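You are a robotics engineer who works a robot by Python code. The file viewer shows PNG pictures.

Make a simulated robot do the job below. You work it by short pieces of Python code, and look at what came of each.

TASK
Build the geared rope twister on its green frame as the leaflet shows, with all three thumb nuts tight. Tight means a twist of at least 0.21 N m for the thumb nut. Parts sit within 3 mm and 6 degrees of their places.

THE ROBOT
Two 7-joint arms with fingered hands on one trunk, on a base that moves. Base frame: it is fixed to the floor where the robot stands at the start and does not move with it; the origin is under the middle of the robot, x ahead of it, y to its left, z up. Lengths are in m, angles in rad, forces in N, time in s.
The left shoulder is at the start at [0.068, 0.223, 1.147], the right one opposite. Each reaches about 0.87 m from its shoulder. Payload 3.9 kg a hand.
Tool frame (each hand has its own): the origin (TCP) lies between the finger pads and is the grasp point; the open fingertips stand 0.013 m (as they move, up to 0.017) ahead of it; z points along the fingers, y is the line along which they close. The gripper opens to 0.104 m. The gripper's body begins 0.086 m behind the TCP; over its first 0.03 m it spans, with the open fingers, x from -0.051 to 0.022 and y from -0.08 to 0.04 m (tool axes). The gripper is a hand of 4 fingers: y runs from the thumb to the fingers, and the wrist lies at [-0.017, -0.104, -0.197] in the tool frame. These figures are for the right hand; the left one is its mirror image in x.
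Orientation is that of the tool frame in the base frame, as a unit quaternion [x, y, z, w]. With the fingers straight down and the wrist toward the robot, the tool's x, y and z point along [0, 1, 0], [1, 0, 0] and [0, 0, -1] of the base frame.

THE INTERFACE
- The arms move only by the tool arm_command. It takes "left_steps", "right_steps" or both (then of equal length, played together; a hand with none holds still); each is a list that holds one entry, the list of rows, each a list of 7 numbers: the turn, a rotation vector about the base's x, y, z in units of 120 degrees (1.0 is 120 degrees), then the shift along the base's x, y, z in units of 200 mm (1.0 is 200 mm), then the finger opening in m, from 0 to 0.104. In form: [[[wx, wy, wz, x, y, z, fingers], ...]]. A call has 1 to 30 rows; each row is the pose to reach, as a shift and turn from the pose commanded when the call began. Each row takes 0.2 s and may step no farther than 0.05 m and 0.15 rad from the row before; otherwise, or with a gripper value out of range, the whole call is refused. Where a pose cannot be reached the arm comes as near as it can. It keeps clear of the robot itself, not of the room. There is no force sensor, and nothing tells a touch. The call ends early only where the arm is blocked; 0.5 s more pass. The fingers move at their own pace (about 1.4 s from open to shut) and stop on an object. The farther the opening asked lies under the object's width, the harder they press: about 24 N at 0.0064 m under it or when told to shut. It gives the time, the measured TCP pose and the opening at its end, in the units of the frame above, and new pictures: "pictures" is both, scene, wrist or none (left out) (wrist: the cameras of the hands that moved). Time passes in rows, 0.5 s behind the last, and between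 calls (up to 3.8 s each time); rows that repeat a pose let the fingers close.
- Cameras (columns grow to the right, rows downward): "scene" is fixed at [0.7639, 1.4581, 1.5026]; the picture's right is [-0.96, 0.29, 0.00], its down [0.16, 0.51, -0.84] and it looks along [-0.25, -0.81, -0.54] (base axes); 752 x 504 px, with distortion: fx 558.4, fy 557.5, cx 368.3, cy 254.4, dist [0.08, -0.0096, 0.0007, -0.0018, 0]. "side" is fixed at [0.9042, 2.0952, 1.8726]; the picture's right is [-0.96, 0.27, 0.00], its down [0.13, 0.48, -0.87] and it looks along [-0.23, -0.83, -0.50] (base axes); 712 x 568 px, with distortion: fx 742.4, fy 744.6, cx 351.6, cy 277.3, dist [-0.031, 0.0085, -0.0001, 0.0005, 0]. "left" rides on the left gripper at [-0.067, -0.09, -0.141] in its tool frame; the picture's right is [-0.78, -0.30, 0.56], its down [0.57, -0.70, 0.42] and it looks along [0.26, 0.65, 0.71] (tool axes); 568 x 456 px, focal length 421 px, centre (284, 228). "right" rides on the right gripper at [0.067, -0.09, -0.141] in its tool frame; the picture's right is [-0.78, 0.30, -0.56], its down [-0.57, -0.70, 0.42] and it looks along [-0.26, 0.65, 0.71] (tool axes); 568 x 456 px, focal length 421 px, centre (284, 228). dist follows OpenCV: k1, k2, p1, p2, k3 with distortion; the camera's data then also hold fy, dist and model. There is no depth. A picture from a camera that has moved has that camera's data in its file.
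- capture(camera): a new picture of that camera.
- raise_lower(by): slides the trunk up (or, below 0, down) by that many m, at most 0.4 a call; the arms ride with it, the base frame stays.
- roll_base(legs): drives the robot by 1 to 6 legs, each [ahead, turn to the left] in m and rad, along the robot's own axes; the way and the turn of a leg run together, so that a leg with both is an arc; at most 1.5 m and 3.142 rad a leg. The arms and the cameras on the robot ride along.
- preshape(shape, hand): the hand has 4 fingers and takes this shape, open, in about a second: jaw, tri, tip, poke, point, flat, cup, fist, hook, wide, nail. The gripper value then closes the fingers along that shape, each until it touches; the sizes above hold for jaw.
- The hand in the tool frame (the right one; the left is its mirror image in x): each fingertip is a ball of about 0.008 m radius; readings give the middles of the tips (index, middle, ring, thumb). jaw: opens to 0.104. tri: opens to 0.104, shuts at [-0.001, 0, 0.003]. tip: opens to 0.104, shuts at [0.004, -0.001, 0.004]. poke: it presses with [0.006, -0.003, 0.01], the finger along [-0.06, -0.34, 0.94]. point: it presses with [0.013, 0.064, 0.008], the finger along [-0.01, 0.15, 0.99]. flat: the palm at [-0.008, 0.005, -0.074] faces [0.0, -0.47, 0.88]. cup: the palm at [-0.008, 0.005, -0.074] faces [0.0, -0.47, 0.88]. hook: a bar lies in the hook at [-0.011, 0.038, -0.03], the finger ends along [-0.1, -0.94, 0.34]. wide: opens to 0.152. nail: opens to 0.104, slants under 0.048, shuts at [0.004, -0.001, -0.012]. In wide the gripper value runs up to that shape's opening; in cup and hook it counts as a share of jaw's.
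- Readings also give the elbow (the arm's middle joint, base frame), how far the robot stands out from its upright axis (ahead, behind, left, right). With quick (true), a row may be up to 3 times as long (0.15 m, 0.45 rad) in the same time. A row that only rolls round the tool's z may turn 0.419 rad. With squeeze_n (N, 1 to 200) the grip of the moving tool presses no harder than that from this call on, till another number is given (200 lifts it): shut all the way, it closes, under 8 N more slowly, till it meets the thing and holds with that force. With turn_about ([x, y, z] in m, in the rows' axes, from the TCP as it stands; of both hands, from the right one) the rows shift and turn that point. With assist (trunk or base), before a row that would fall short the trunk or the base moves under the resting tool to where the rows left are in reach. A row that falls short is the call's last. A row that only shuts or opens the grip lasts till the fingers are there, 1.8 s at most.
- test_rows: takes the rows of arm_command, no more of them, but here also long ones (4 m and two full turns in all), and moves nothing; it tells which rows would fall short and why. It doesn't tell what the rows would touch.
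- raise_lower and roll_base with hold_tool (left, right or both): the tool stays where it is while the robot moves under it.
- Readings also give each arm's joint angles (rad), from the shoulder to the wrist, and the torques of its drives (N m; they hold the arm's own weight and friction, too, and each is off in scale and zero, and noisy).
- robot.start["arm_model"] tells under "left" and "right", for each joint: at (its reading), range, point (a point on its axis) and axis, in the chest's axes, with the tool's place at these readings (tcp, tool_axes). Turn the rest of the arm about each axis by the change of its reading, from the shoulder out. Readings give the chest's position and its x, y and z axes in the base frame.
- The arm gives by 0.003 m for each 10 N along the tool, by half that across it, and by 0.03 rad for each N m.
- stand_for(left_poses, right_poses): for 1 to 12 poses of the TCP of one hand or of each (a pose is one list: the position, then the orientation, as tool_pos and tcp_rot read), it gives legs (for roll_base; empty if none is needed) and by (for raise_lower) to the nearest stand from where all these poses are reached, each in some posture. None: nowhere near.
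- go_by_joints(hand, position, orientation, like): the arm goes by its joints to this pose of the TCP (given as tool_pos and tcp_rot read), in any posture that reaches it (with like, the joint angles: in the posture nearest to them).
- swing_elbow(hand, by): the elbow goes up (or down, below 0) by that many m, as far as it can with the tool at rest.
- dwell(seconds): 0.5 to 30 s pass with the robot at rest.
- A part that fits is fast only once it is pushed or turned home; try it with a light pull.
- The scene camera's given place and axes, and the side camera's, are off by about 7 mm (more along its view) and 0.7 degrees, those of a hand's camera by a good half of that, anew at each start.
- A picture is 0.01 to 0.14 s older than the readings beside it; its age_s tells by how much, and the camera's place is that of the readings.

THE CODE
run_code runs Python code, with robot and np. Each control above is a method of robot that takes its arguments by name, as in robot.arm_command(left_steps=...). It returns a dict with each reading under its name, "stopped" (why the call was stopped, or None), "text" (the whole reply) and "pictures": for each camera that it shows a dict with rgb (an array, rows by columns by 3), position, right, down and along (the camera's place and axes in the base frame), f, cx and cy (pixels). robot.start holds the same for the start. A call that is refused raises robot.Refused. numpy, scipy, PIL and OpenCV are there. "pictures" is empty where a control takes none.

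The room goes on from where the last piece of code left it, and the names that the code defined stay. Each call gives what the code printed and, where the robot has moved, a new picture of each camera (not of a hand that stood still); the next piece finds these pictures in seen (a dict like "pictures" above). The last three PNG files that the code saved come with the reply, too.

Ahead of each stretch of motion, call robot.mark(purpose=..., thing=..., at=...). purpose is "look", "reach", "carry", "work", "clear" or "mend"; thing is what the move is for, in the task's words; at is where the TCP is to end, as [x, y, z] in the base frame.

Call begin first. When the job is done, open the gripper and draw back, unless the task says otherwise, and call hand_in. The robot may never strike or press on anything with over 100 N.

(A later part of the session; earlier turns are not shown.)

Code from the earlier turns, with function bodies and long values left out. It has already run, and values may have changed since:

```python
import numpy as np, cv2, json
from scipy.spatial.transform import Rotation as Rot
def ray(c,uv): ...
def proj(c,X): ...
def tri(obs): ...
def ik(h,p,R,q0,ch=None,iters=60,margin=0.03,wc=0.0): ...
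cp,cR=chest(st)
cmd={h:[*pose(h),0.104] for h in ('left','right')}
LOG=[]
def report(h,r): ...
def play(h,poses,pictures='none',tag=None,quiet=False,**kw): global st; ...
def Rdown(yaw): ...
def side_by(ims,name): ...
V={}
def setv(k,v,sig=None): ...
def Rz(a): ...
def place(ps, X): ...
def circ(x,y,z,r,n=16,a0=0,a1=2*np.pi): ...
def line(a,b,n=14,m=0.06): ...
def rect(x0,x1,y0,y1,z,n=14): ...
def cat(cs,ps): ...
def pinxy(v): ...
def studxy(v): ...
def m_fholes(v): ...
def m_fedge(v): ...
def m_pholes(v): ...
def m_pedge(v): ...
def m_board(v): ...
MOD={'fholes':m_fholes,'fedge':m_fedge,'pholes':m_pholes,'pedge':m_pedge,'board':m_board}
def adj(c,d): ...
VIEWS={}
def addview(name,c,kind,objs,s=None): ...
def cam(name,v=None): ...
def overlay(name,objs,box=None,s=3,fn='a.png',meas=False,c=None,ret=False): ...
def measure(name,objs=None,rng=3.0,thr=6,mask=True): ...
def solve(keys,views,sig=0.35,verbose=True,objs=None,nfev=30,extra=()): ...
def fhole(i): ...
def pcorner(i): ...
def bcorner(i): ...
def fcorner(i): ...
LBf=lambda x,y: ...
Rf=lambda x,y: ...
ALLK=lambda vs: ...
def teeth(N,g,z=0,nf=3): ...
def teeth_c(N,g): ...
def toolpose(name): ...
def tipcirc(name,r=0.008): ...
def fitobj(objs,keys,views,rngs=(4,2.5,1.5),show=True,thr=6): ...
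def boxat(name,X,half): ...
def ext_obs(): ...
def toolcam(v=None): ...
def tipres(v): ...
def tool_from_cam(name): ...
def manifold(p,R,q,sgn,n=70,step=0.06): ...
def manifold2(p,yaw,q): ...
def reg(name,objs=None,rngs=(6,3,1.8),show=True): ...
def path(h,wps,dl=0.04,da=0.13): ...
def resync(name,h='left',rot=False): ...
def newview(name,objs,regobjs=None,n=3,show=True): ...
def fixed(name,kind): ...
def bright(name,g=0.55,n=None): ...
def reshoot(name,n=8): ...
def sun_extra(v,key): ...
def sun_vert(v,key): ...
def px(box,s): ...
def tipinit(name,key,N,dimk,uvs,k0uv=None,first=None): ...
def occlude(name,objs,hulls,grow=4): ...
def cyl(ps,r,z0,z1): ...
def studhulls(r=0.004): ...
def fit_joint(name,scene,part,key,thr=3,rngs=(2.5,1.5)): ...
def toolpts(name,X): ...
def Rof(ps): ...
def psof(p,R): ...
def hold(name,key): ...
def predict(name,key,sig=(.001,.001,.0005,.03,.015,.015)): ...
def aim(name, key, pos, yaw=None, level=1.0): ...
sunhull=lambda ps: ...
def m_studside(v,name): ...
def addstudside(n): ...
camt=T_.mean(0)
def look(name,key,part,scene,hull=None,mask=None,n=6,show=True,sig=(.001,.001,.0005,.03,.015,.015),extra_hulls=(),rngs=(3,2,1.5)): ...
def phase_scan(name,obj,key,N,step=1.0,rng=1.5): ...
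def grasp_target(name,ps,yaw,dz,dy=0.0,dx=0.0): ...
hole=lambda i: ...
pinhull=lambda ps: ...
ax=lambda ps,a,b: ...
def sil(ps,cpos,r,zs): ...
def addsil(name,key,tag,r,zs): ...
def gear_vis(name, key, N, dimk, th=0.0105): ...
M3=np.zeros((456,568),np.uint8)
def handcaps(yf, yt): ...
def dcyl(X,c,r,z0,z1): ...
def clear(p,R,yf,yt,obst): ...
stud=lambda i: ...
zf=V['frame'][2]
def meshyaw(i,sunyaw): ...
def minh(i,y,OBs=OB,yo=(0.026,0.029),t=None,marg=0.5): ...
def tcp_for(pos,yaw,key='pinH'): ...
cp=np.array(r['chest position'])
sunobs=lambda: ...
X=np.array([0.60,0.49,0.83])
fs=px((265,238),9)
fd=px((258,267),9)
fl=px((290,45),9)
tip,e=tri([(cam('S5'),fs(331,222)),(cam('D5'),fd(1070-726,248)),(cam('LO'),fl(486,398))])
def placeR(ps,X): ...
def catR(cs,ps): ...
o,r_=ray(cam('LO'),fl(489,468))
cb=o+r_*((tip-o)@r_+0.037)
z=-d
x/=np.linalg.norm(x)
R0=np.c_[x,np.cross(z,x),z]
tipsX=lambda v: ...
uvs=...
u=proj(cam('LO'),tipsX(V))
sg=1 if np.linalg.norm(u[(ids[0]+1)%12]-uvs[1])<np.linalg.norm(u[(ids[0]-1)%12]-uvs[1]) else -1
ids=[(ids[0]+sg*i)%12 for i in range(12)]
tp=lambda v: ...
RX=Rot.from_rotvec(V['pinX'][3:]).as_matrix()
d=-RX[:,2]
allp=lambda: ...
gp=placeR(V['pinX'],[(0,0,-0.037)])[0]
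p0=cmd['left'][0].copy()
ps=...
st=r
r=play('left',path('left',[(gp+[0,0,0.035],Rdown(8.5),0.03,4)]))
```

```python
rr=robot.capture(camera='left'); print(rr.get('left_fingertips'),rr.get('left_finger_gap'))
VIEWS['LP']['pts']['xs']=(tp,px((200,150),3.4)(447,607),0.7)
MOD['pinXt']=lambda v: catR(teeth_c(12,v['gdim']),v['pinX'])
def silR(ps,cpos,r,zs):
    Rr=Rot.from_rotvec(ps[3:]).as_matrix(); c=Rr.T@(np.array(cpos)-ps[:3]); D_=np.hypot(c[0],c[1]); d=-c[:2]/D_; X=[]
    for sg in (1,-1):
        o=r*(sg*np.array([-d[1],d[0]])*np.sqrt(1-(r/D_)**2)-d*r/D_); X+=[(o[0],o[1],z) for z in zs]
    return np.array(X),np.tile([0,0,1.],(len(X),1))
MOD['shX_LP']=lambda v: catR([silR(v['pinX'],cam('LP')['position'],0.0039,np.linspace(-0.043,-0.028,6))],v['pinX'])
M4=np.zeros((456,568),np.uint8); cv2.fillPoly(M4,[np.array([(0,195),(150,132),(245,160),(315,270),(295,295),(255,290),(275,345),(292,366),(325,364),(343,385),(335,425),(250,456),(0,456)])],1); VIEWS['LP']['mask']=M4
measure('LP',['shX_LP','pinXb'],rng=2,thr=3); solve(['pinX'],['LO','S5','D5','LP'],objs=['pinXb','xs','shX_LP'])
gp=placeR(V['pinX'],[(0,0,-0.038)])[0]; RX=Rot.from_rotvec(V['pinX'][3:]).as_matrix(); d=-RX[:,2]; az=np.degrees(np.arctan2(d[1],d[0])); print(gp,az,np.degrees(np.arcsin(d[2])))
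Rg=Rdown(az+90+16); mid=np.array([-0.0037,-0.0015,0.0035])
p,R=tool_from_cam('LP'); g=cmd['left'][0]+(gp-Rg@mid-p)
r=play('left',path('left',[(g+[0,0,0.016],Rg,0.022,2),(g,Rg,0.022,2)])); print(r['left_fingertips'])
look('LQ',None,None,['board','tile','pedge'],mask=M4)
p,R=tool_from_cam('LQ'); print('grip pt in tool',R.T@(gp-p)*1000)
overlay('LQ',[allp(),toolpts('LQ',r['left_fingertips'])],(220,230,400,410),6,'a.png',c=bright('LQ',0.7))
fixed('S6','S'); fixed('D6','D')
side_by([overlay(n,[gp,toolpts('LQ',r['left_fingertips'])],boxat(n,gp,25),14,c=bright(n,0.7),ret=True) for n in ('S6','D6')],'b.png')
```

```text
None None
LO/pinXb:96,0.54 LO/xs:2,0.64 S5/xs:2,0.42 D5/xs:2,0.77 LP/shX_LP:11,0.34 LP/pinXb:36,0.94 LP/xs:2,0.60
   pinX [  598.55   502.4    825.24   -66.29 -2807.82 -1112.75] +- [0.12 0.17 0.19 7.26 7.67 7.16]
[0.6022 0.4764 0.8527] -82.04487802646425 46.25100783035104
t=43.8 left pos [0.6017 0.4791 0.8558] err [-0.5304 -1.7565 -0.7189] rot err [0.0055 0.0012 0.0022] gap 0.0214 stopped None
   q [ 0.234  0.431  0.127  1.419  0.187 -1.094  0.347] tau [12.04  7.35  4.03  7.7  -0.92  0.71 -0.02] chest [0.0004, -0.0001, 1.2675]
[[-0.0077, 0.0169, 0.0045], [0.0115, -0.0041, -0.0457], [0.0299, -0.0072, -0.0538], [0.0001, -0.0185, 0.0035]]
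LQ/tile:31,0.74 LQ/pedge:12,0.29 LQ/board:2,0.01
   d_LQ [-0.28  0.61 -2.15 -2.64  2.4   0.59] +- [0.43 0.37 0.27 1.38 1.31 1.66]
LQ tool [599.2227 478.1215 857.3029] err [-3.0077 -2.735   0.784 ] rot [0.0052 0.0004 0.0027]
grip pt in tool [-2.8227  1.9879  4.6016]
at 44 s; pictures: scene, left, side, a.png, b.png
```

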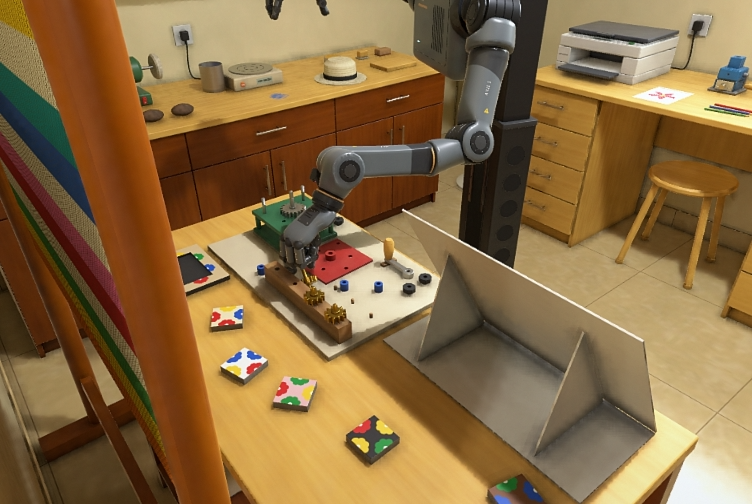

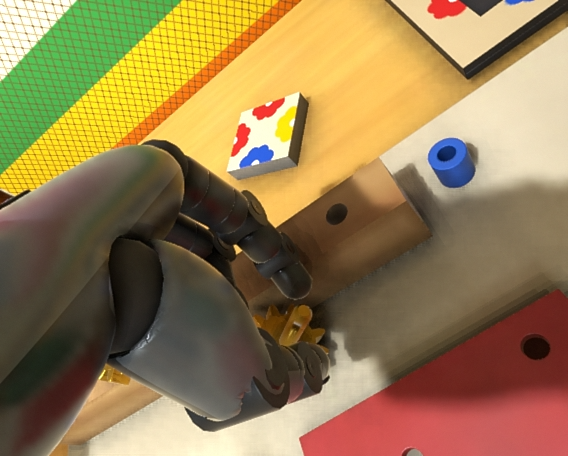

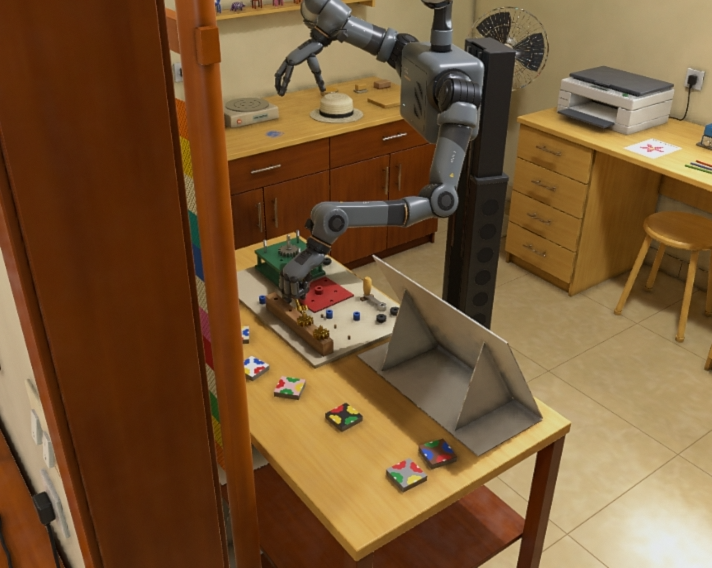

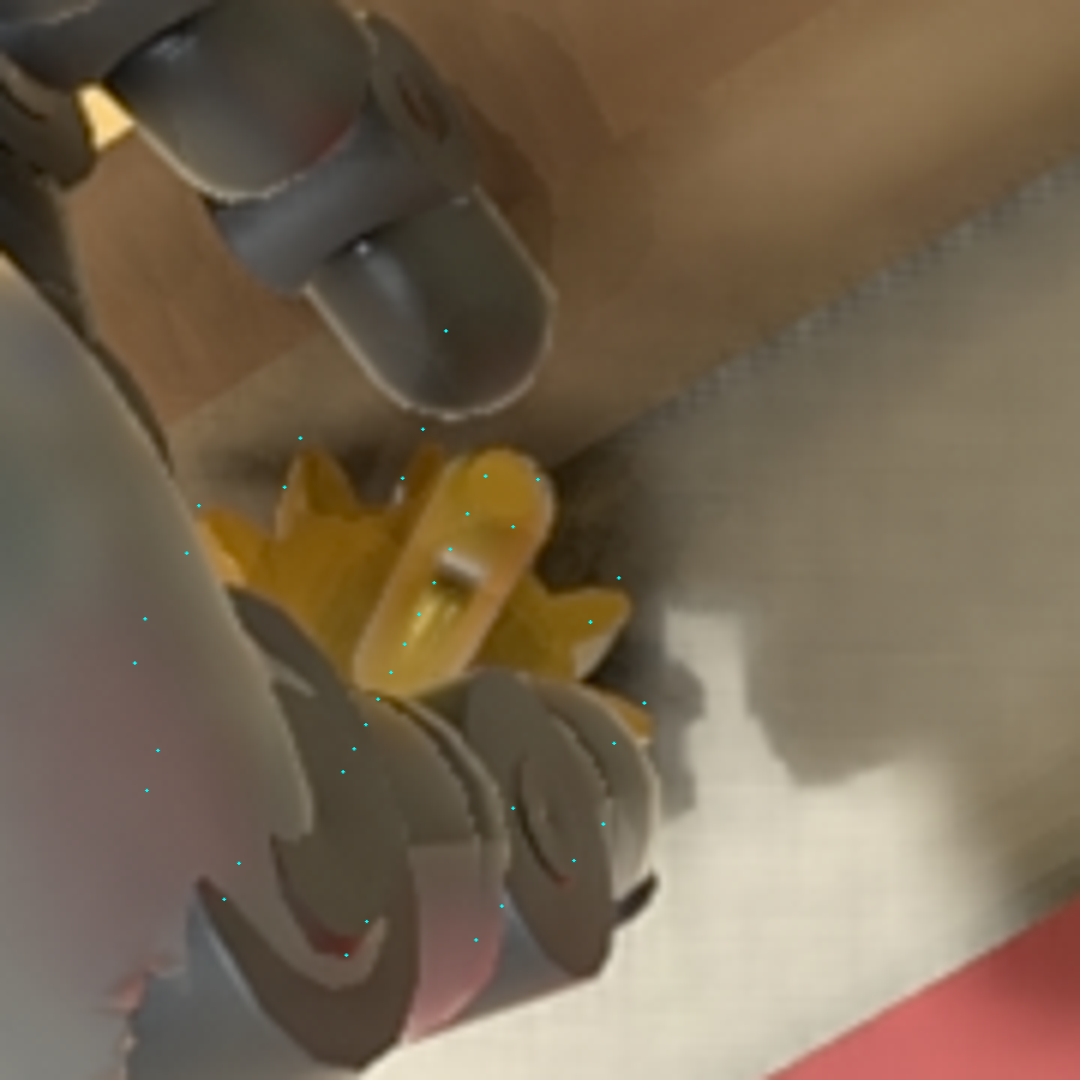

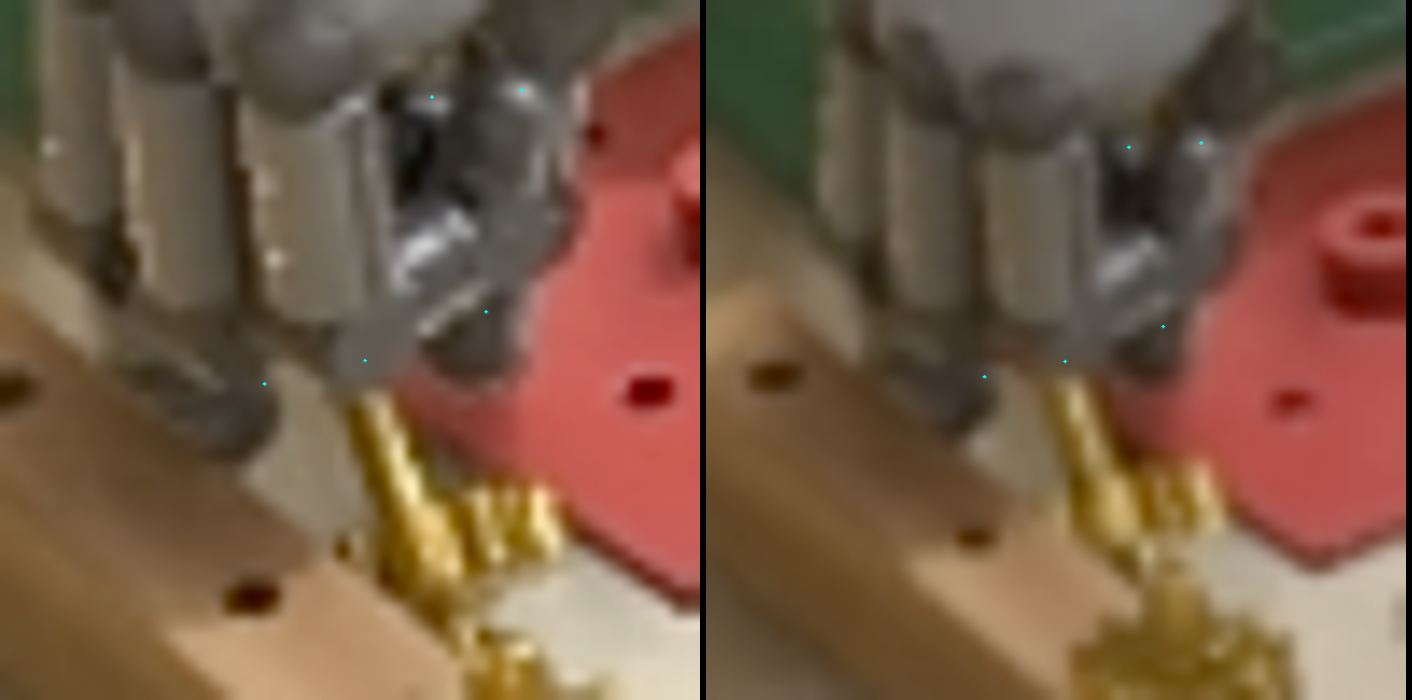

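```python
V['d_LQ']=np.zeros(6); VIEWS['LQ']['meas']={}
MOD['shX_LQ']=lambda v: catR([silR(v['pinX'],VIEWS['LQ']['c']['position'],0.0039,np.linspace(-0.043,-0.028,6))],v['pinX'])
VIEWS['LQ']['pts']['xs']=(tp,px((220,230),6)(503,480),0.7)
VIEWS['LQ']['mask']=np.zeros((456,568),np.uint8)
solve(['d_LQ'],['LQ'],objs=['xs'])
for rg in (3,2,1.5):
    measure('LQ',['tile','pedge','board','shX_LQ'],rng=rg,thr=3); solve(['d_LQ'],['LQ'],verbose=rg==1.5)
p,R=tool_from_cam('LQ'); print('tool',p*1000,'grip pt in tool',R.T@(gp-p)*1000)
overlay('LQ',[allp(),'tile','pedge','pholes','board',toolpts('LQ',r['left_fingertips'])],(200,0,568,456),3,'a.png',c=bright('LQ',0.7))
side_by([overlay(n,[gp,toolpts('LQ',r['left_fingertips'])],boxat(n,gp,25),14,c=bright(n,0.7),ret=True) for n in ('S6','D6')],'b.png')
```

```text
LQ/xs:2,0.54
   d_LQ [-1.16  0.15  0.01  0.29  2.2  -0.44] +- [0.36 0.37 0.59 1.77 1.78 1.99]
LQ/tile:40,0.39 LQ/pedge:12,0.43 LQ/shX_LQ:12,0.45 LQ/board:3,0.88 LQ/xs:2,3.72
   d_LQ [-1.27 -0.19  0.47 -4.74 -0.76  0.83] +- [0.28 0.35 0.27 1.23 1.12 1.21]
tool [601.5344 479.5615 856.1005] grip pt in tool [-3.1784 -0.7004  3.4023]
at 44 s; pictures: a.png, b.png
```

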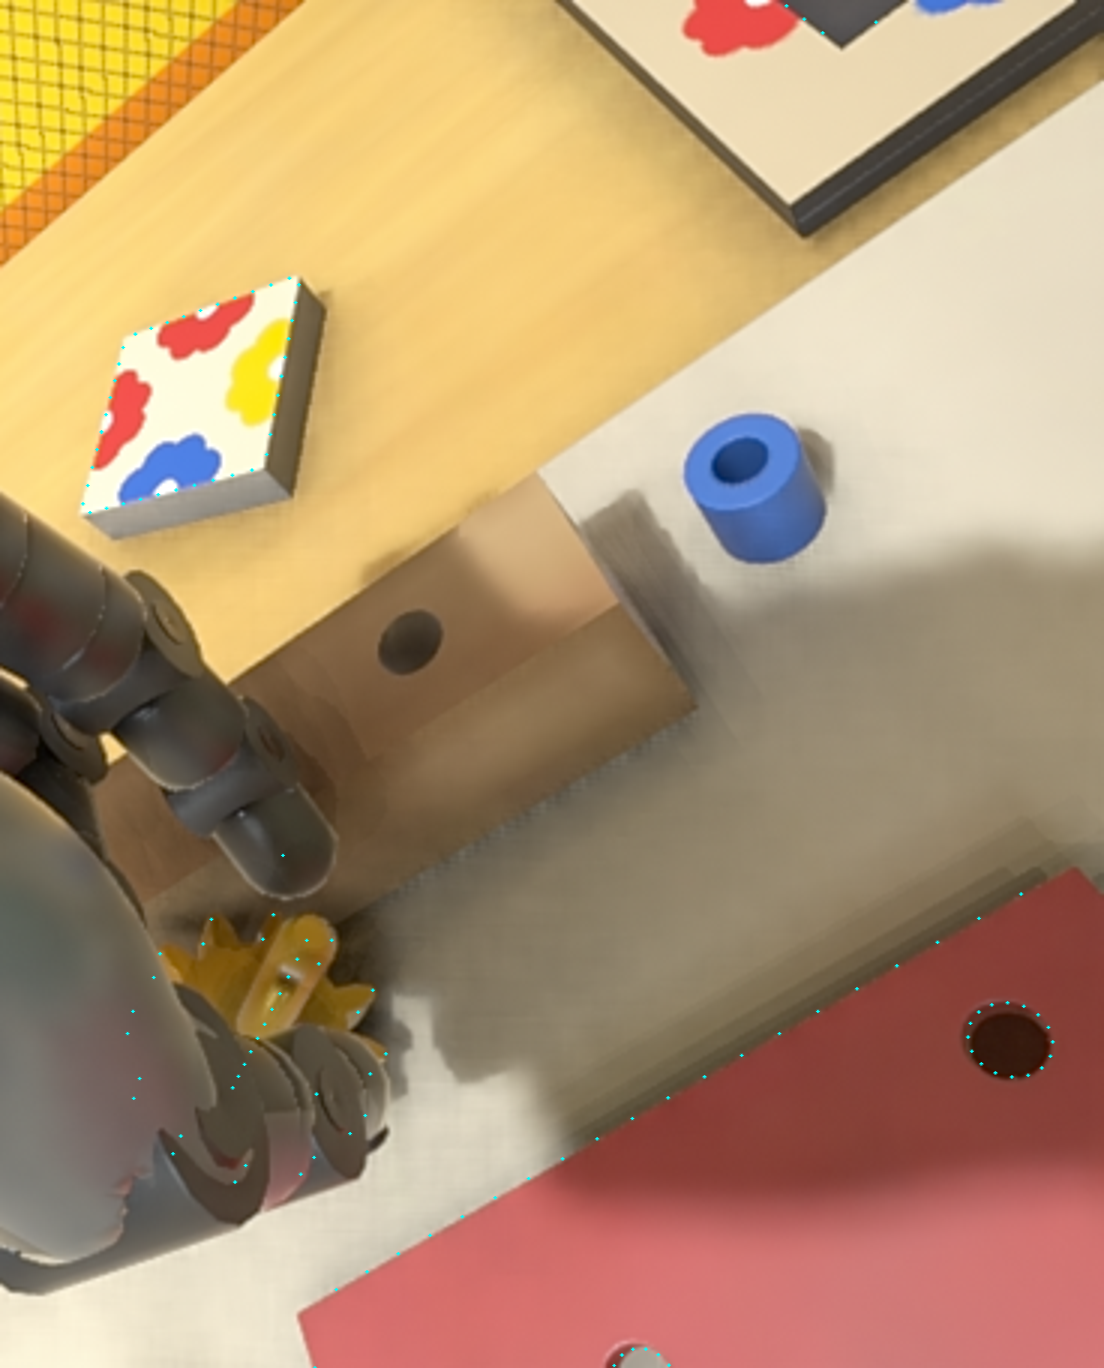

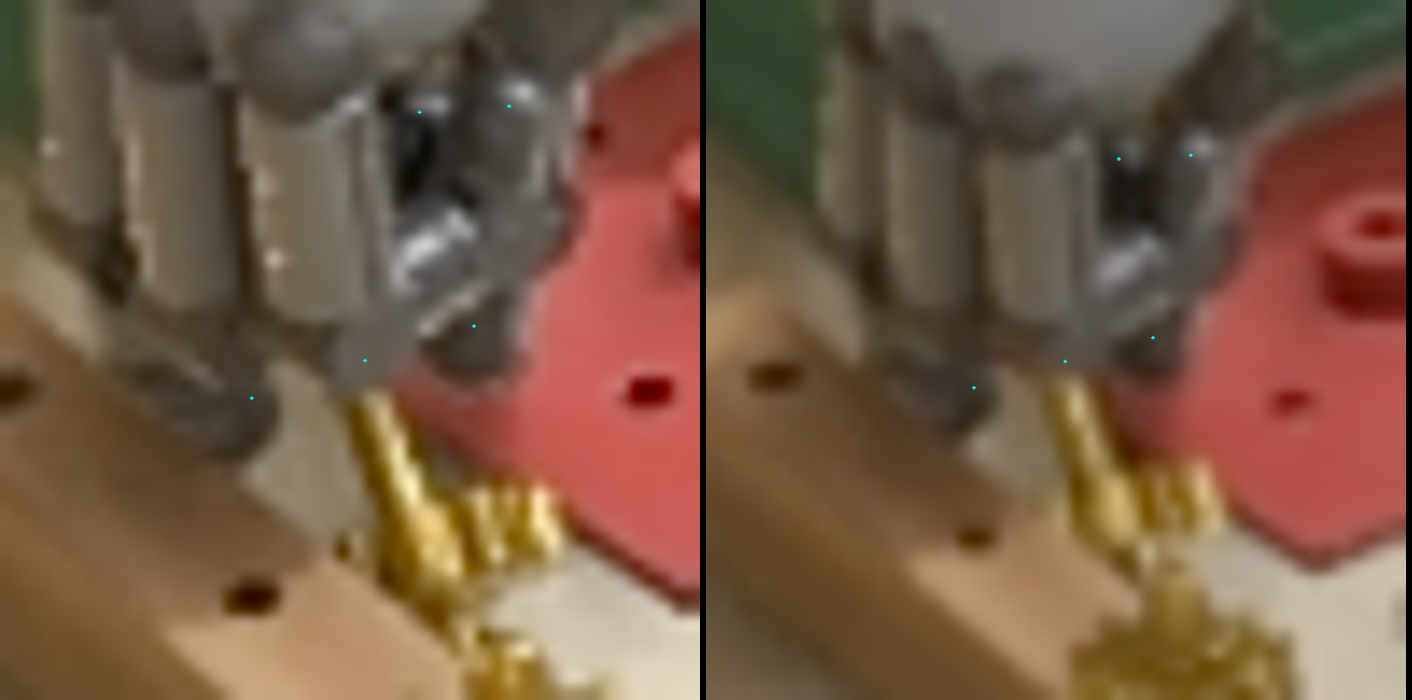

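```python
p0=cmd['left'][0].copy()
r=play('left',[(p0,Rg,0.0)],squeeze_n=10); print(r['left_fingertips'])
r=play('left',path('left',[(p0+[-0.002,0,0.008],Rg,0,1),(p0+[-0.003,-0.002,0.022],Rg,0,1)])); print(r['left_fingertips'])
look('LR',None,None,[],mask=M4)
overlay('LR',[toolpts('LR',r['left_fingertips'])],(220,230,400,410),6,'a.png',c=bright('LR',0.7))
fixed('S7','S'); fixed('D7','D')
side_by([overlay(n,[toolpts('LR',r['left_fingertips'])],boxat(n,gp,30),12,c=bright(n,0.7),ret=True) for n in ('S7','D7')],'b.png')
```

```text
t=45.5 left pos [0.6013 0.4792 0.8555] err [-0.9304 -1.6565 -1.0189] rot err [0.0039 0.0023 0.0022] gap 0.0009 stopped None
   q [ 0.234  0.431  0.126  1.417  0.185 -1.094  0.347] tau [13.19  7.01  4.22  7.77 -0.98  0.88  0.04] chest [0.0002, -0.0002, 1.2675]
[[-0.0078, 0.007, 0.0041], [0.011, -0.0026, -0.0515], [0.0304, -0.0078, -0.0574], [0.001, -0.0091, 0.003]]
t=46.4 left pos [0.5991 0.4788 0.8777] err [-0.1304 -0.0565 -0.8189] rot err [0.0028 0.0006 0.0005] gap 0.0 stopped None
   q [ 0.23   0.442  0.14   1.482  0.195 -1.155  0.346] tau [13.45  8.23  4.55  7.72 -0.92  0.72 -0.04] chest [0.0005, -0.0001, 1.2675]
[[-0.0078, 0.007, 0.0041], [0.011, -0.0031, -0.0566], [0.0301, -0.0057, -0.0637], [0.0017, -0.009, 0.0026]]
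LR tool [599.6128 479.3356 877.091 ] err [ 0.3823  0.4791 -1.4279] rot [0.0024 0.0025 0.0025]
at 46 s; pictures: scene, left, side, a.png, b.png
```

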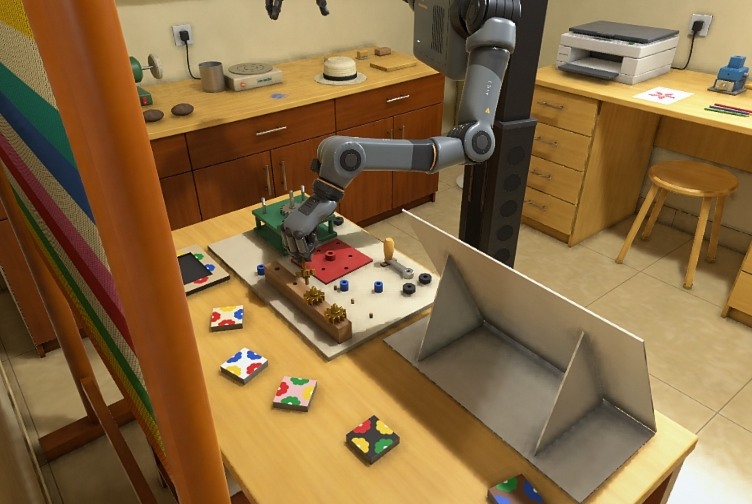

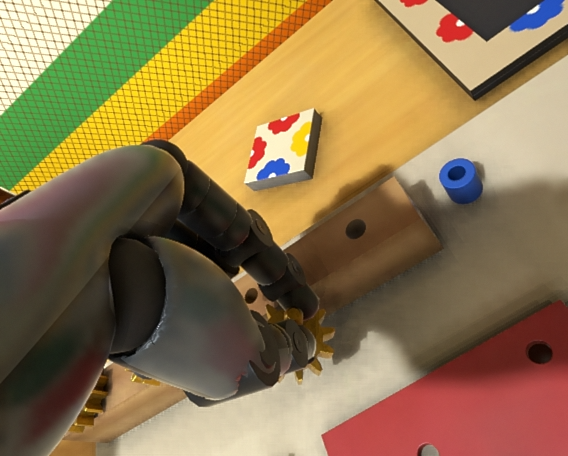

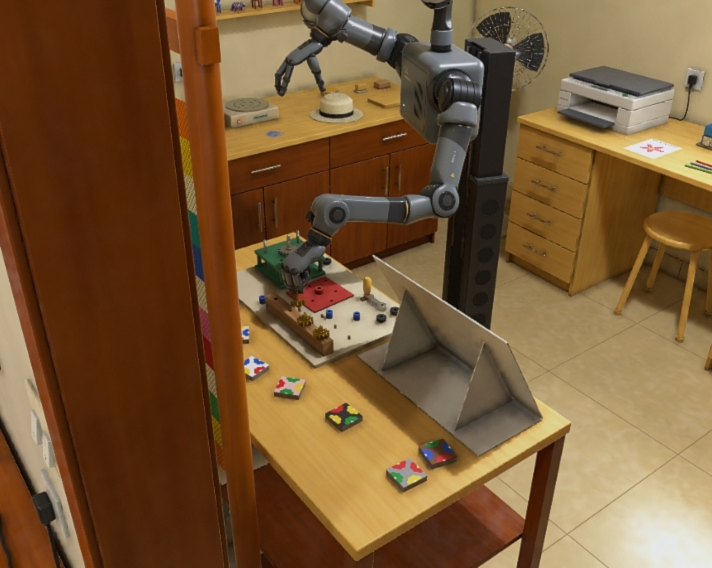

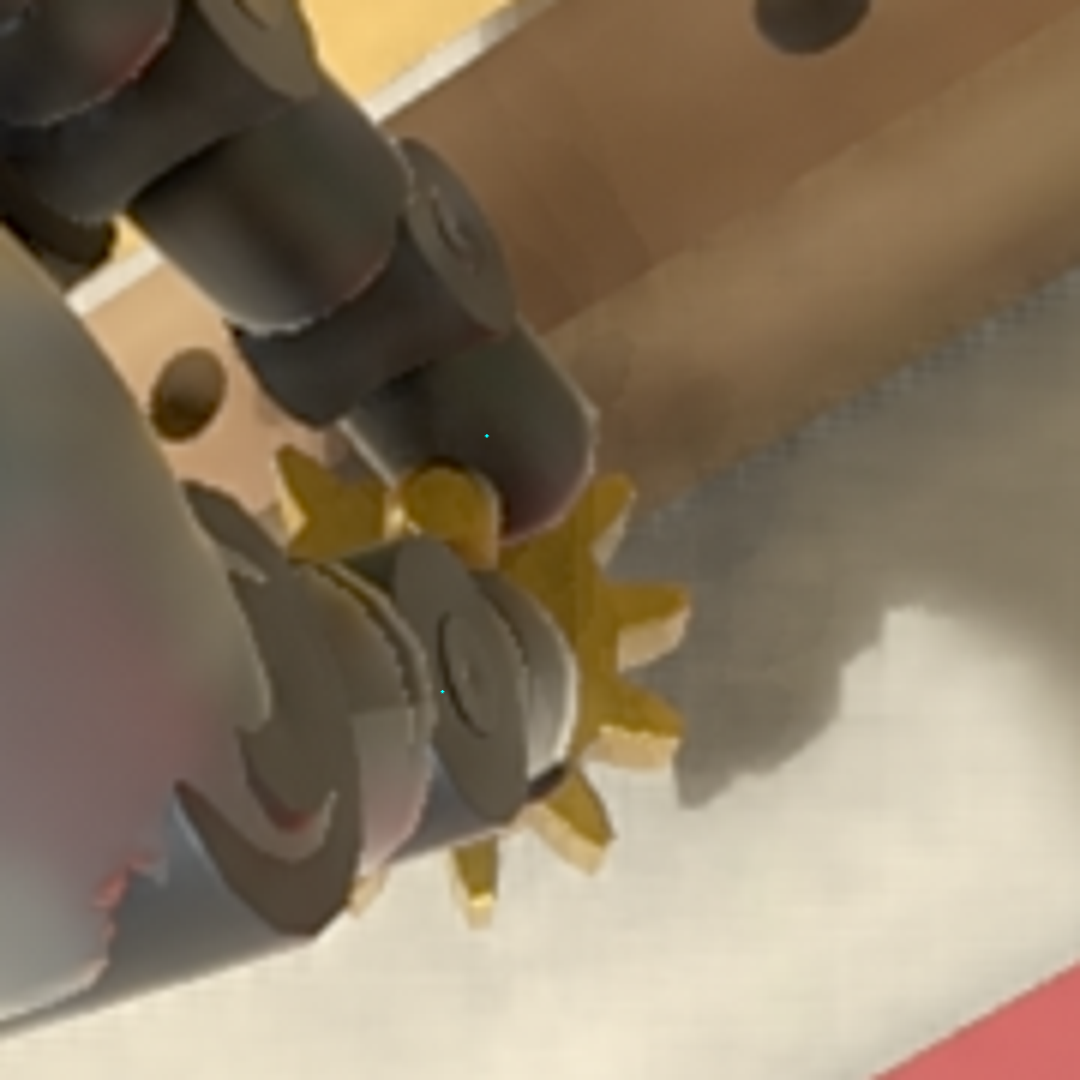

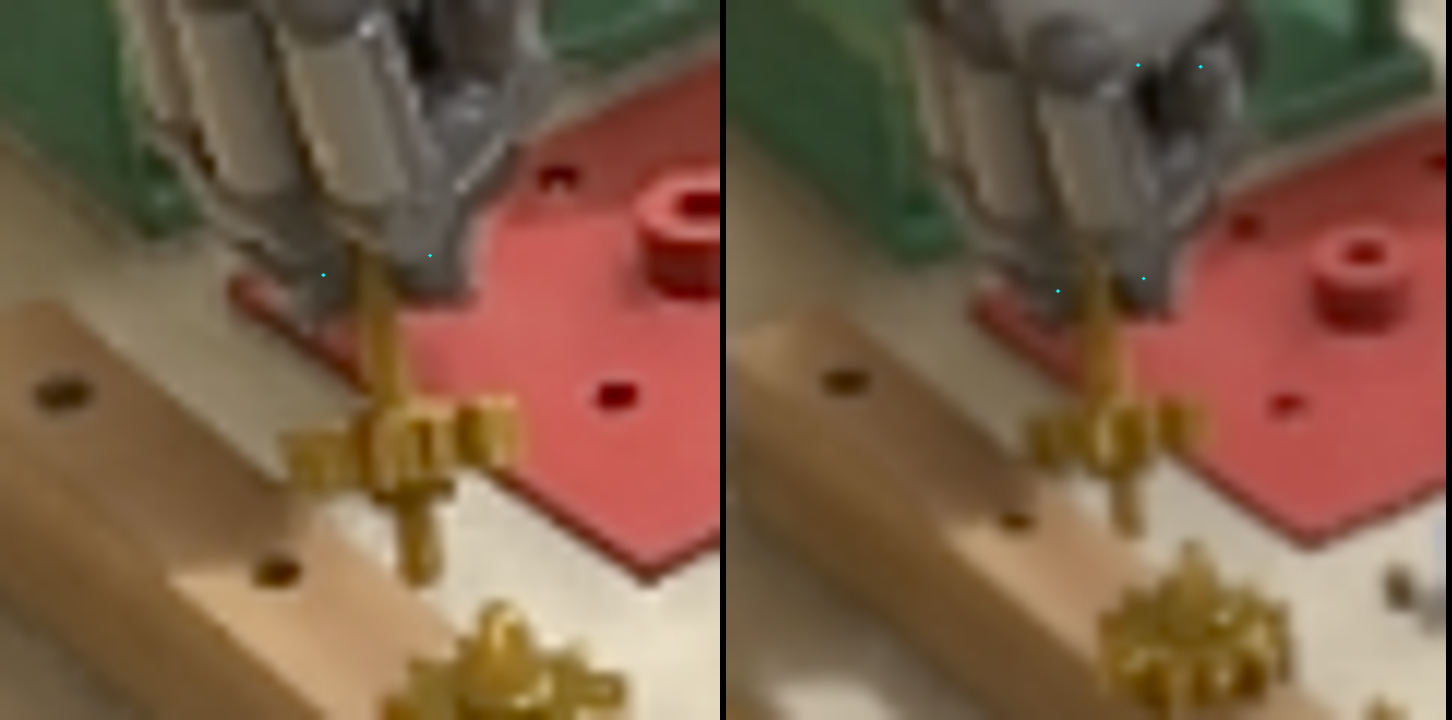

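```python
p0=cmd['left'][0].copy(); R2=Rdown(30)
ps=path('left',[(p0+[0,-0.006,0.018],Rg,0,1),(p0+[0.01,-0.022,0.036],Rg,0,2),(np.array([0.665,0.395,0.916]),Rdown(27),0),(np.array([0.708,0.34,0.90]),R2,0),(np.array([0.713,0.33,0.878]),R2,0,2)],dl=0.022)
r=play('left',ps); print(r['left_fingertips'])
look('LS',None,None,[],mask=M4); fitobj(['board'],['d_LS'],['LS'],(3,2,1.5))
overlay('LS',[toolpts('LS',r['left_fingertips'])],(220,230,400,410),6,'a.png',c=bright('LS',0.7))
fixed('S8','S'); fixed('D8','D'); X=cmd['left'][0]-[0,0,0.03]
side_by([overlay(n,[toolpts('LS',r['left_fingertips'])],boxat(n,X,30),12,c=bright(n,0.7),ret=True) for n in ('S8','D8')],'b.png'); print(boxat('S8',X,30),boxat('D8',X,30))
```

```text
t=49.4 left pos [0.7135 0.3298 0.8792] err [ 0.5 -0.2  1.2] rot err [-0.0013 -0.0062 -0.0028] gap 0.0 stopped None
   q [ 0.59   0.257 -0.098  1.091 -0.099 -1.136  0.737] tau [17.47  3.93  2.59  8.13 -1.27  0.73  0.02] chest [0.0008, -0.0001, 1.2675]
[[-0.0078, 0.007, 0.0041], [0.0108, -0.0022, -0.0562], [0.0301, -0.0037, -0.0638], [0.0012, -0.0088, 0.004]]
LS tool [712.4551 329.5193 878.821 ] err [-0.5449 -0.4807  0.821 ] rot [-0.0005 -0.0041 -0.002 ]
LS/board:62,0.12
   d_LS [-0.43 -0.66  1.   -0.74  0.28  0.21] +- [0.42 0.35 0.31 1.2  1.32 1.36]
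(210, 212, 270, 272) (215, 246, 275, 306)
at 49 s; pictures: scene, left, side, a.png, b.png
```

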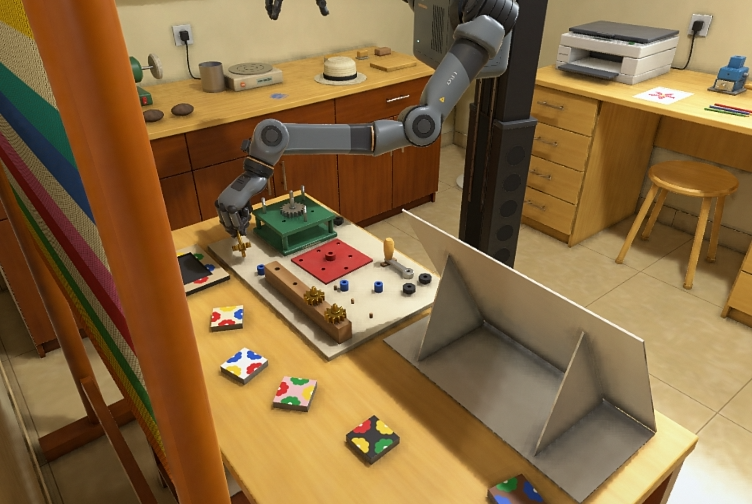

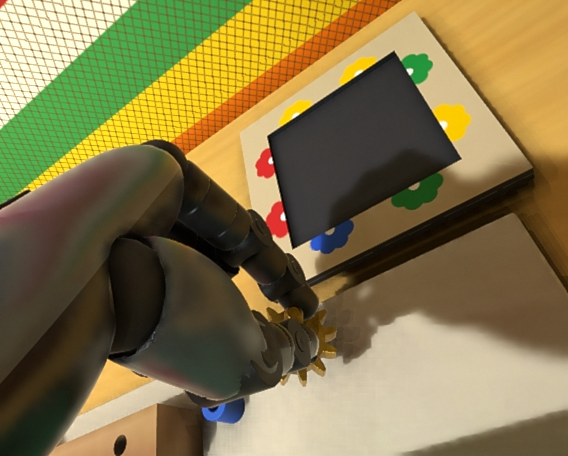

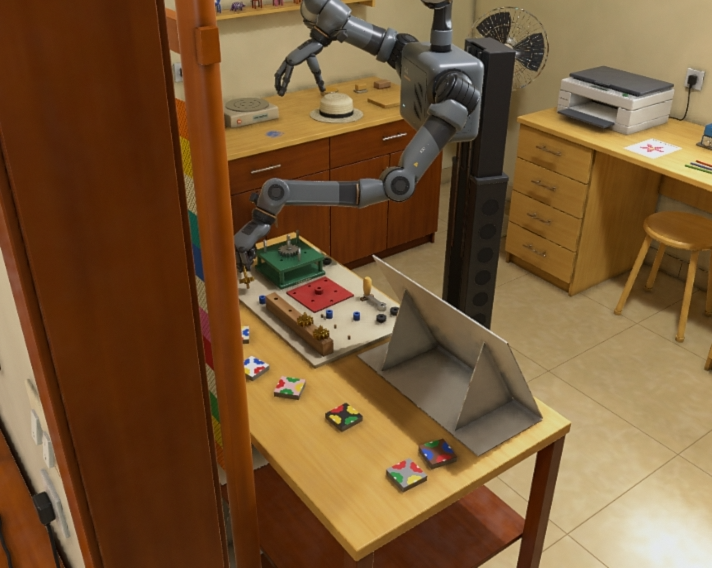

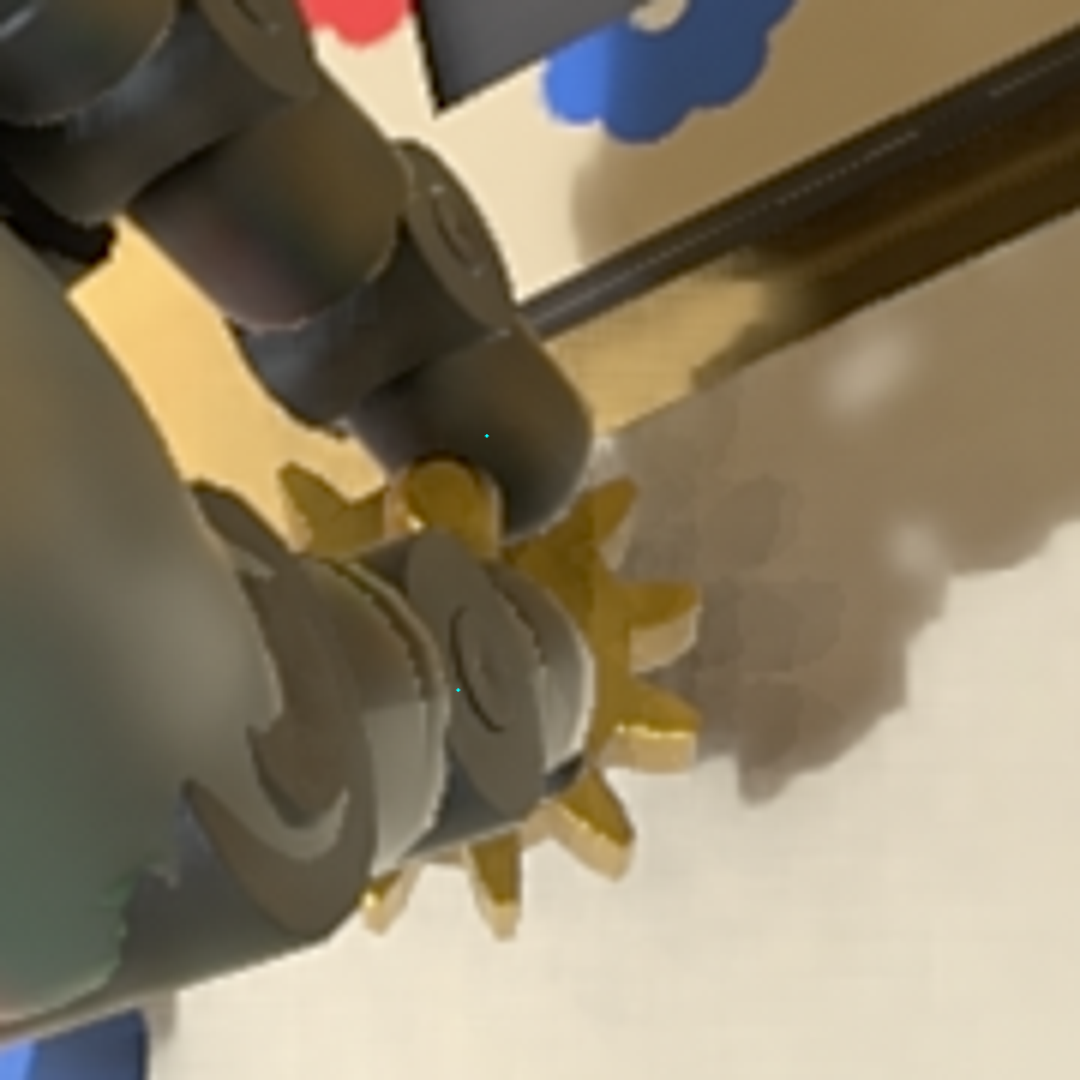

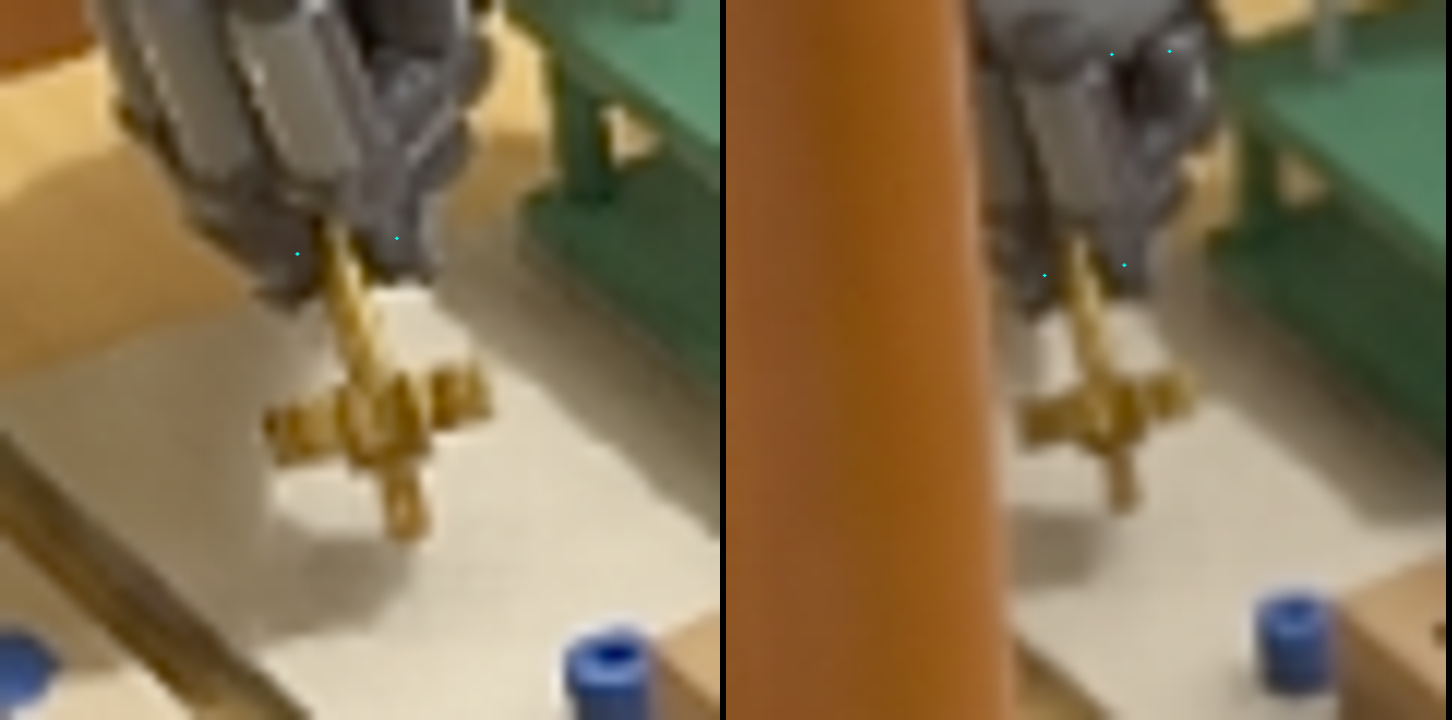

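```python
fl=px((220,230),6); fs=px((210,212),12); fd=px((215,246),12)
pS,RS=tool_from_cam('LS'); Pn=pS+RS@np.mean([r['left_fingertips'][0],r['left_fingertips'][3]],0)
e0=np.radians(62); a0=np.radians(-78); d=np.array([np.cos(e0)*np.cos(a0),np.cos(e0)*np.sin(a0),np.sin(e0)])
z=-d; x=np.cross([0,0,1.],z);x/=np.linalg.norm(x); setv('pinX',[*(Pn-d*0.038),*Rot.from_matrix(np.c_[x,np.cross(z,x),z]).as_rotvec()])
tq=lambda v: placeR(v['pinX'],[(0,0,0.019)])
VIEWS['LS']['pts']={'xs':(tp,fl(440,495),0.7)}; VIEWS['S8']['pts']={'xs':(tp,fs(333,225),1.0),'xq':(tq,fs(407,533),0.7)}; VIEWS['D8']['pts']={'xq':(tq,fd(1125-726,508),0.7)}
uvs=np.array([fl(*u) for u in [(632,482),(696,592),(698,725),(630,835),(508,905),(376,908)]])
solve(['pinX'],['LS','S8','D8'],objs=['xs','xq'],verbose=False,extra=[lambda v:(placeR(v['pinX'],[(0,0,-0.038)])[0]-Pn)/0.003])
best=None; v0=V['pinX'].copy()
for ph in np.radians(np.arange(0,30,5)):
    V['pinX']=np.r_[v0[:3],Rot.from_matrix(Rot.from_rotvec(v0[3:]).as_matrix()@Rz(ph)).as_rotvec()]
    u=proj(cam('LS'),tipsX(V)); dd=np.linalg.norm(u[None]-uvs[:,None],axis=2)
    if best is None or dd.min(1).sum()<best[0]: best=(dd.min(1).sum(),V['pinX'].copy(),dd.argmin(1))
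V['pinX']=best[1]; ids=best[2]; print(ids)
VIEWS['LS']['pts']['xt']=(lambda v:tipsX(v)[ids],uvs,0.7)
solve(['pinX'],['LS','S8','D8'],objs=['xs','xq','xt'])
RX=Rot.from_rotvec(V['pinX'][3:]).as_matrix(); d=-RX[:,2]; az=np.degrees(np.arctan2(d[1],d[0])); el=np.degrees(np.arcsin(d[2])); sP=(Pn-V['pinX'][:3])@d
print('az',az,'el',el,'pinch along',sP,'off',(Pn-V['pinX'][:3]-sP*d)*1000,'pin tip',tq(V),'pinch',Pn)
ft=np.array(r['left_fingertips']); pa=RS@(ft[0]-ft[3]); print('pinch axis az',np.degrees(np.arctan2(pa[1],pa[0])),pa/np.linalg.norm(pa))
```

```text
[ 6  7 10  0  1  2]
LS/xs:2,12.14 LS/xt:12,9.70 S8/xs:2,10.27 S8/xq:2,8.65 D8/xq:2,6.75
   pinX [  710.9    344.14   818.27   445.47 -2757.41  -100.53] +- [ 0.25  0.48  0.75 12.08 10.23 15.41]
az -2.4328387644234883 el 69.72074948519051 pinch along 0.05435614814393223 off [-15.2984 -16.2899   5.3922] pin tip [[0.7043 0.3444 0.8004]] pinch [0.7144 0.327  0.8746]
pinch axis az 0.2077921116957067 [ 1.      0.0036 -0.0007]
at 49 s; pictures: none, as the robot has not moved
```

```python
e0=np.radians(62); a0=np.radians(-82); d=np.array([np.cos(e0)*np.cos(a0),np.cos(e0)*np.sin(a0),np.sin(e0)])
z=-d; x=np.cross([0,0,1.],z);x/=np.linalg.norm(x); R0=np.c_[x,np.cross(z,x),z]
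outs=[]
for k0 in range(12):
    setv('pinX',[*(Pn-d*0.038),*Rot.from_matrix(R0).as_rotvec()])
    for sg in (1,):
        ids=[(k0+sg*i)%12 for i in range(6)]
        outs.append((np.linalg.norm(proj(cam('LS'),tipsX(V)[ids])-uvs,axis=1).mean(),ids))
    ids=[(k0-i)%12 for i in range(6)]; outs.append((np.linalg.norm(proj(cam('LS'),tipsX(V)[ids])-uvs,axis=1).mean(),ids))
outs.sort(); print(outs[:2]); idsX=outs[0][1]
VIEWS['LS']['pts']['xt']=(lambda v:tipsX(v)[idsX],uvs,0.7)
solve(['pinX'],['LS','S8','D8'],objs=['xs','xq','xt'])
RX=Rot.from_rotvec(V['pinX'][3:]).as_matrix(); d=-RX[:,2]; az=np.degrees(np.arctan2(d[1],d[0])); el=np.degrees(np.arcsin(d[2])); sP=(Pn-V['pinX'][:3])@d
print('az',az,'el',el,'pinch along',sP,'off',(Pn-V['pinX'][:3]-sP*d)*1000,'pin tip',tq(V),'pinch',Pn)
side_by([overlay('LS',[allp()],(220,230,400,410),4,c=bright('LS',0.7),ret=True),overlay('S8',[allp()],(210,212,270,272),12,c=bright('S8',0.7),ret=True)],'a.png')
```

```text
[(np.float64(10.547502600006778), [8, 9, 10, 11, 0, 1]), (np.float64(14.924625811991959), [7, 8, 9, 10, 11, 0])]
LS/xs:2,0.04 LS/xt:12,0.49 S8/xs:2,2.13 S8/xq:2,1.22 D8/xq:2,0.93
   pinX [  713.06   348.97   843.29   559.19 -3001.88  -868.26] +- [ 0.26  0.48  0.79 14.15  9.51 13.61]
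az -82.89709614763399 el 58.199416875429826 pinch along 0.03819920947984002 off [-1.1309 -1.9465 -1.1109] pin tip [[0.7118 0.3589 0.8271]] pinch [0.7144 0.327  0.8746]
at 49 s; pictures: a.png
```

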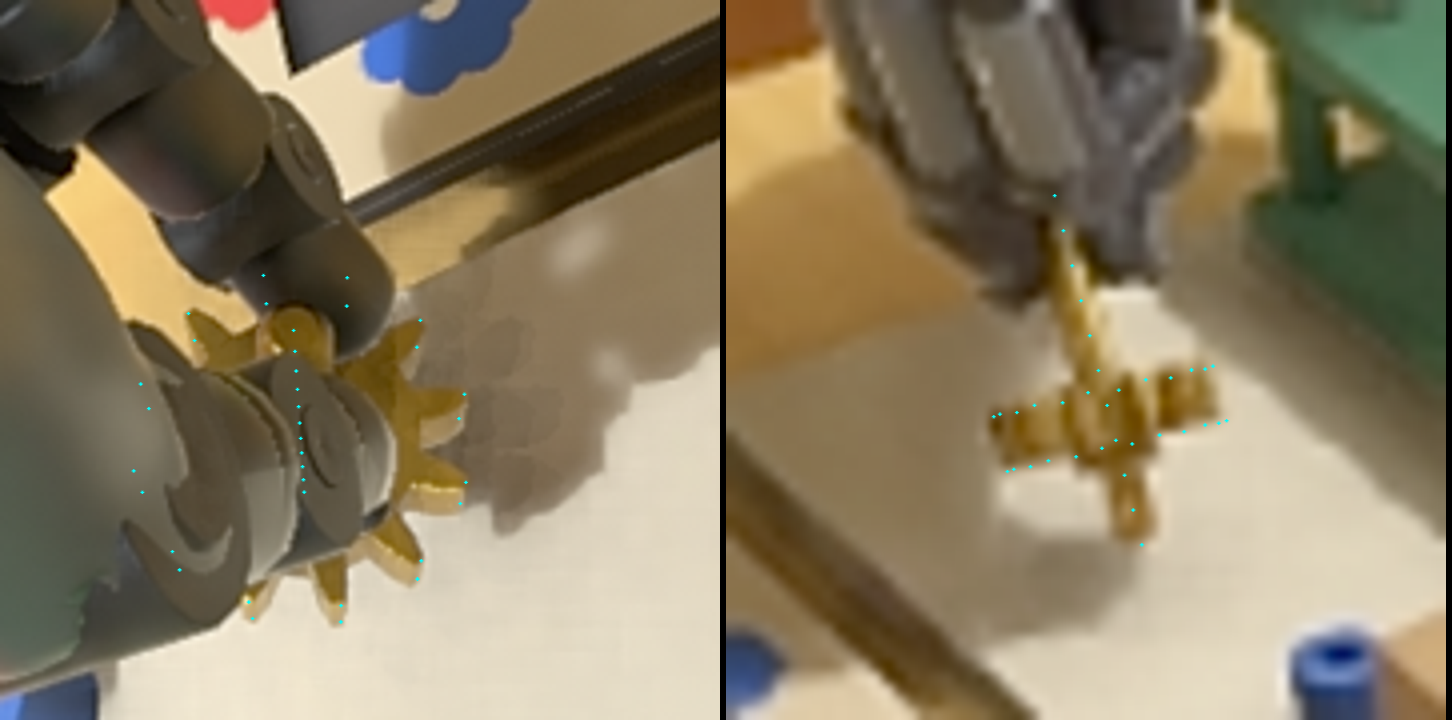

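```python
ZM=0.8097
def lean(R,azi,deg):  # tip the hand so that its body goes toward azimuth azi
    a=np.radians(azi); return Rot.from_rotvec(np.radians(deg)*np.array([-np.sin(a),np.cos(a),0])).as_matrix()@R
hdir=np.array([np.cos(np.radians(-85)),np.sin(np.radians(-85)),0]); base=np.array([0.726,0.366,ZM])
tP=RS.T@(V['pinX'][:3]+sP*d-pS)
arc=[(28.5,56,0),(30.2,49.5,2),(39.6,41.3,6),(50.5,36.0,11),(59.1,29.0,15),(65.6,19.8,19),(68.3,15.5,21),(70,12.0,22)]
corr=cmd['left'][0]-pS
poses=[]
for s_,z_,l_ in arc:
    R_=lean(R2,-85,l_); poses.append((base+hdir*s_/1000+[0,0,z_/1000]-R_@tP+corr,R_,0))
for dz in (0,-0.06,-0.1):
    q=np.array(st['left_joint angles'])
    for p_,R_,_ in poses: q,e=ik('left',p_,R_,q,(cp+[0,0,dz],cR))
    print(dz,q.round(2),e)
OBF={'frame':None}
def dbox(W,ps,hx,hy,z0,z1):
    Lc=(W-ps[:3])@Rz(ps[3]); dd=np.c_[np.abs(Lc[:,0])-hx,np.abs(Lc[:,1])-hy,np.maximum(z0-W[:,2],W[:,2]-z1)]
    return np.linalg.norm(np.maximum(dd,0),axis=1)+np.minimum(dd.max(1),0)
Xh,rh=handcaps(0.018,0.02); W=poses[-1][0]+Xh@poses[-1][1].T
print('to frame',(dbox(W,V['frame'],0.075,0.075,ZM,zf)-rh).min(),'to mat',(W[:,2]-rh-ZM).min(),'cam',poses[-1][0]+poses[-1][1]@camt)
r=robot.raise_lower(by=-0.10,hold_tool='left'); st=r; report('left',r); print(r['left_fingertips']); cp=np.array(r['chest position']); cmd['right'][0]=np.array(r['right_tool_pos'])
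```

```text
0 [ 0.78  0.15 -0.4   0.55 -0.46 -1.02  1.08] 1.0294465971001674e-06
-0.06 [ 0.73  0.2  -0.35  0.83 -0.41 -1.2   0.93] 1.5258136810642296e-07
-0.1 [ 0.73  0.22 -0.34  0.95 -0.38 -1.29  0.86] 8.841175656303602e-08
to frame 0.015769114274818075 to mat -0.0008376001535117528 cam [0.6896 0.147  0.916 ]
t=51.5 left pos [0.7131 0.3298 0.8791] err [ 0.1 -0.2  1.1] rot err [-0.0017  0.001  -0.0045] gap 0.0003 stopped None
   q [ 0.658  0.295 -0.059  1.278 -0.049 -1.388  0.66 ] tau [18.52  4.93  2.94  7.34 -1.21  0.77  0.03] chest [0.0012, 0.0, 1.1679]
[[-0.0078, 0.007, 0.0041], [0.0108, -0.0022, -0.0562], [0.0301, -0.0037, -0.0638], [-0.001, -0.0098, 0.0023]]
at 52 s; pictures: scene, right, side
```

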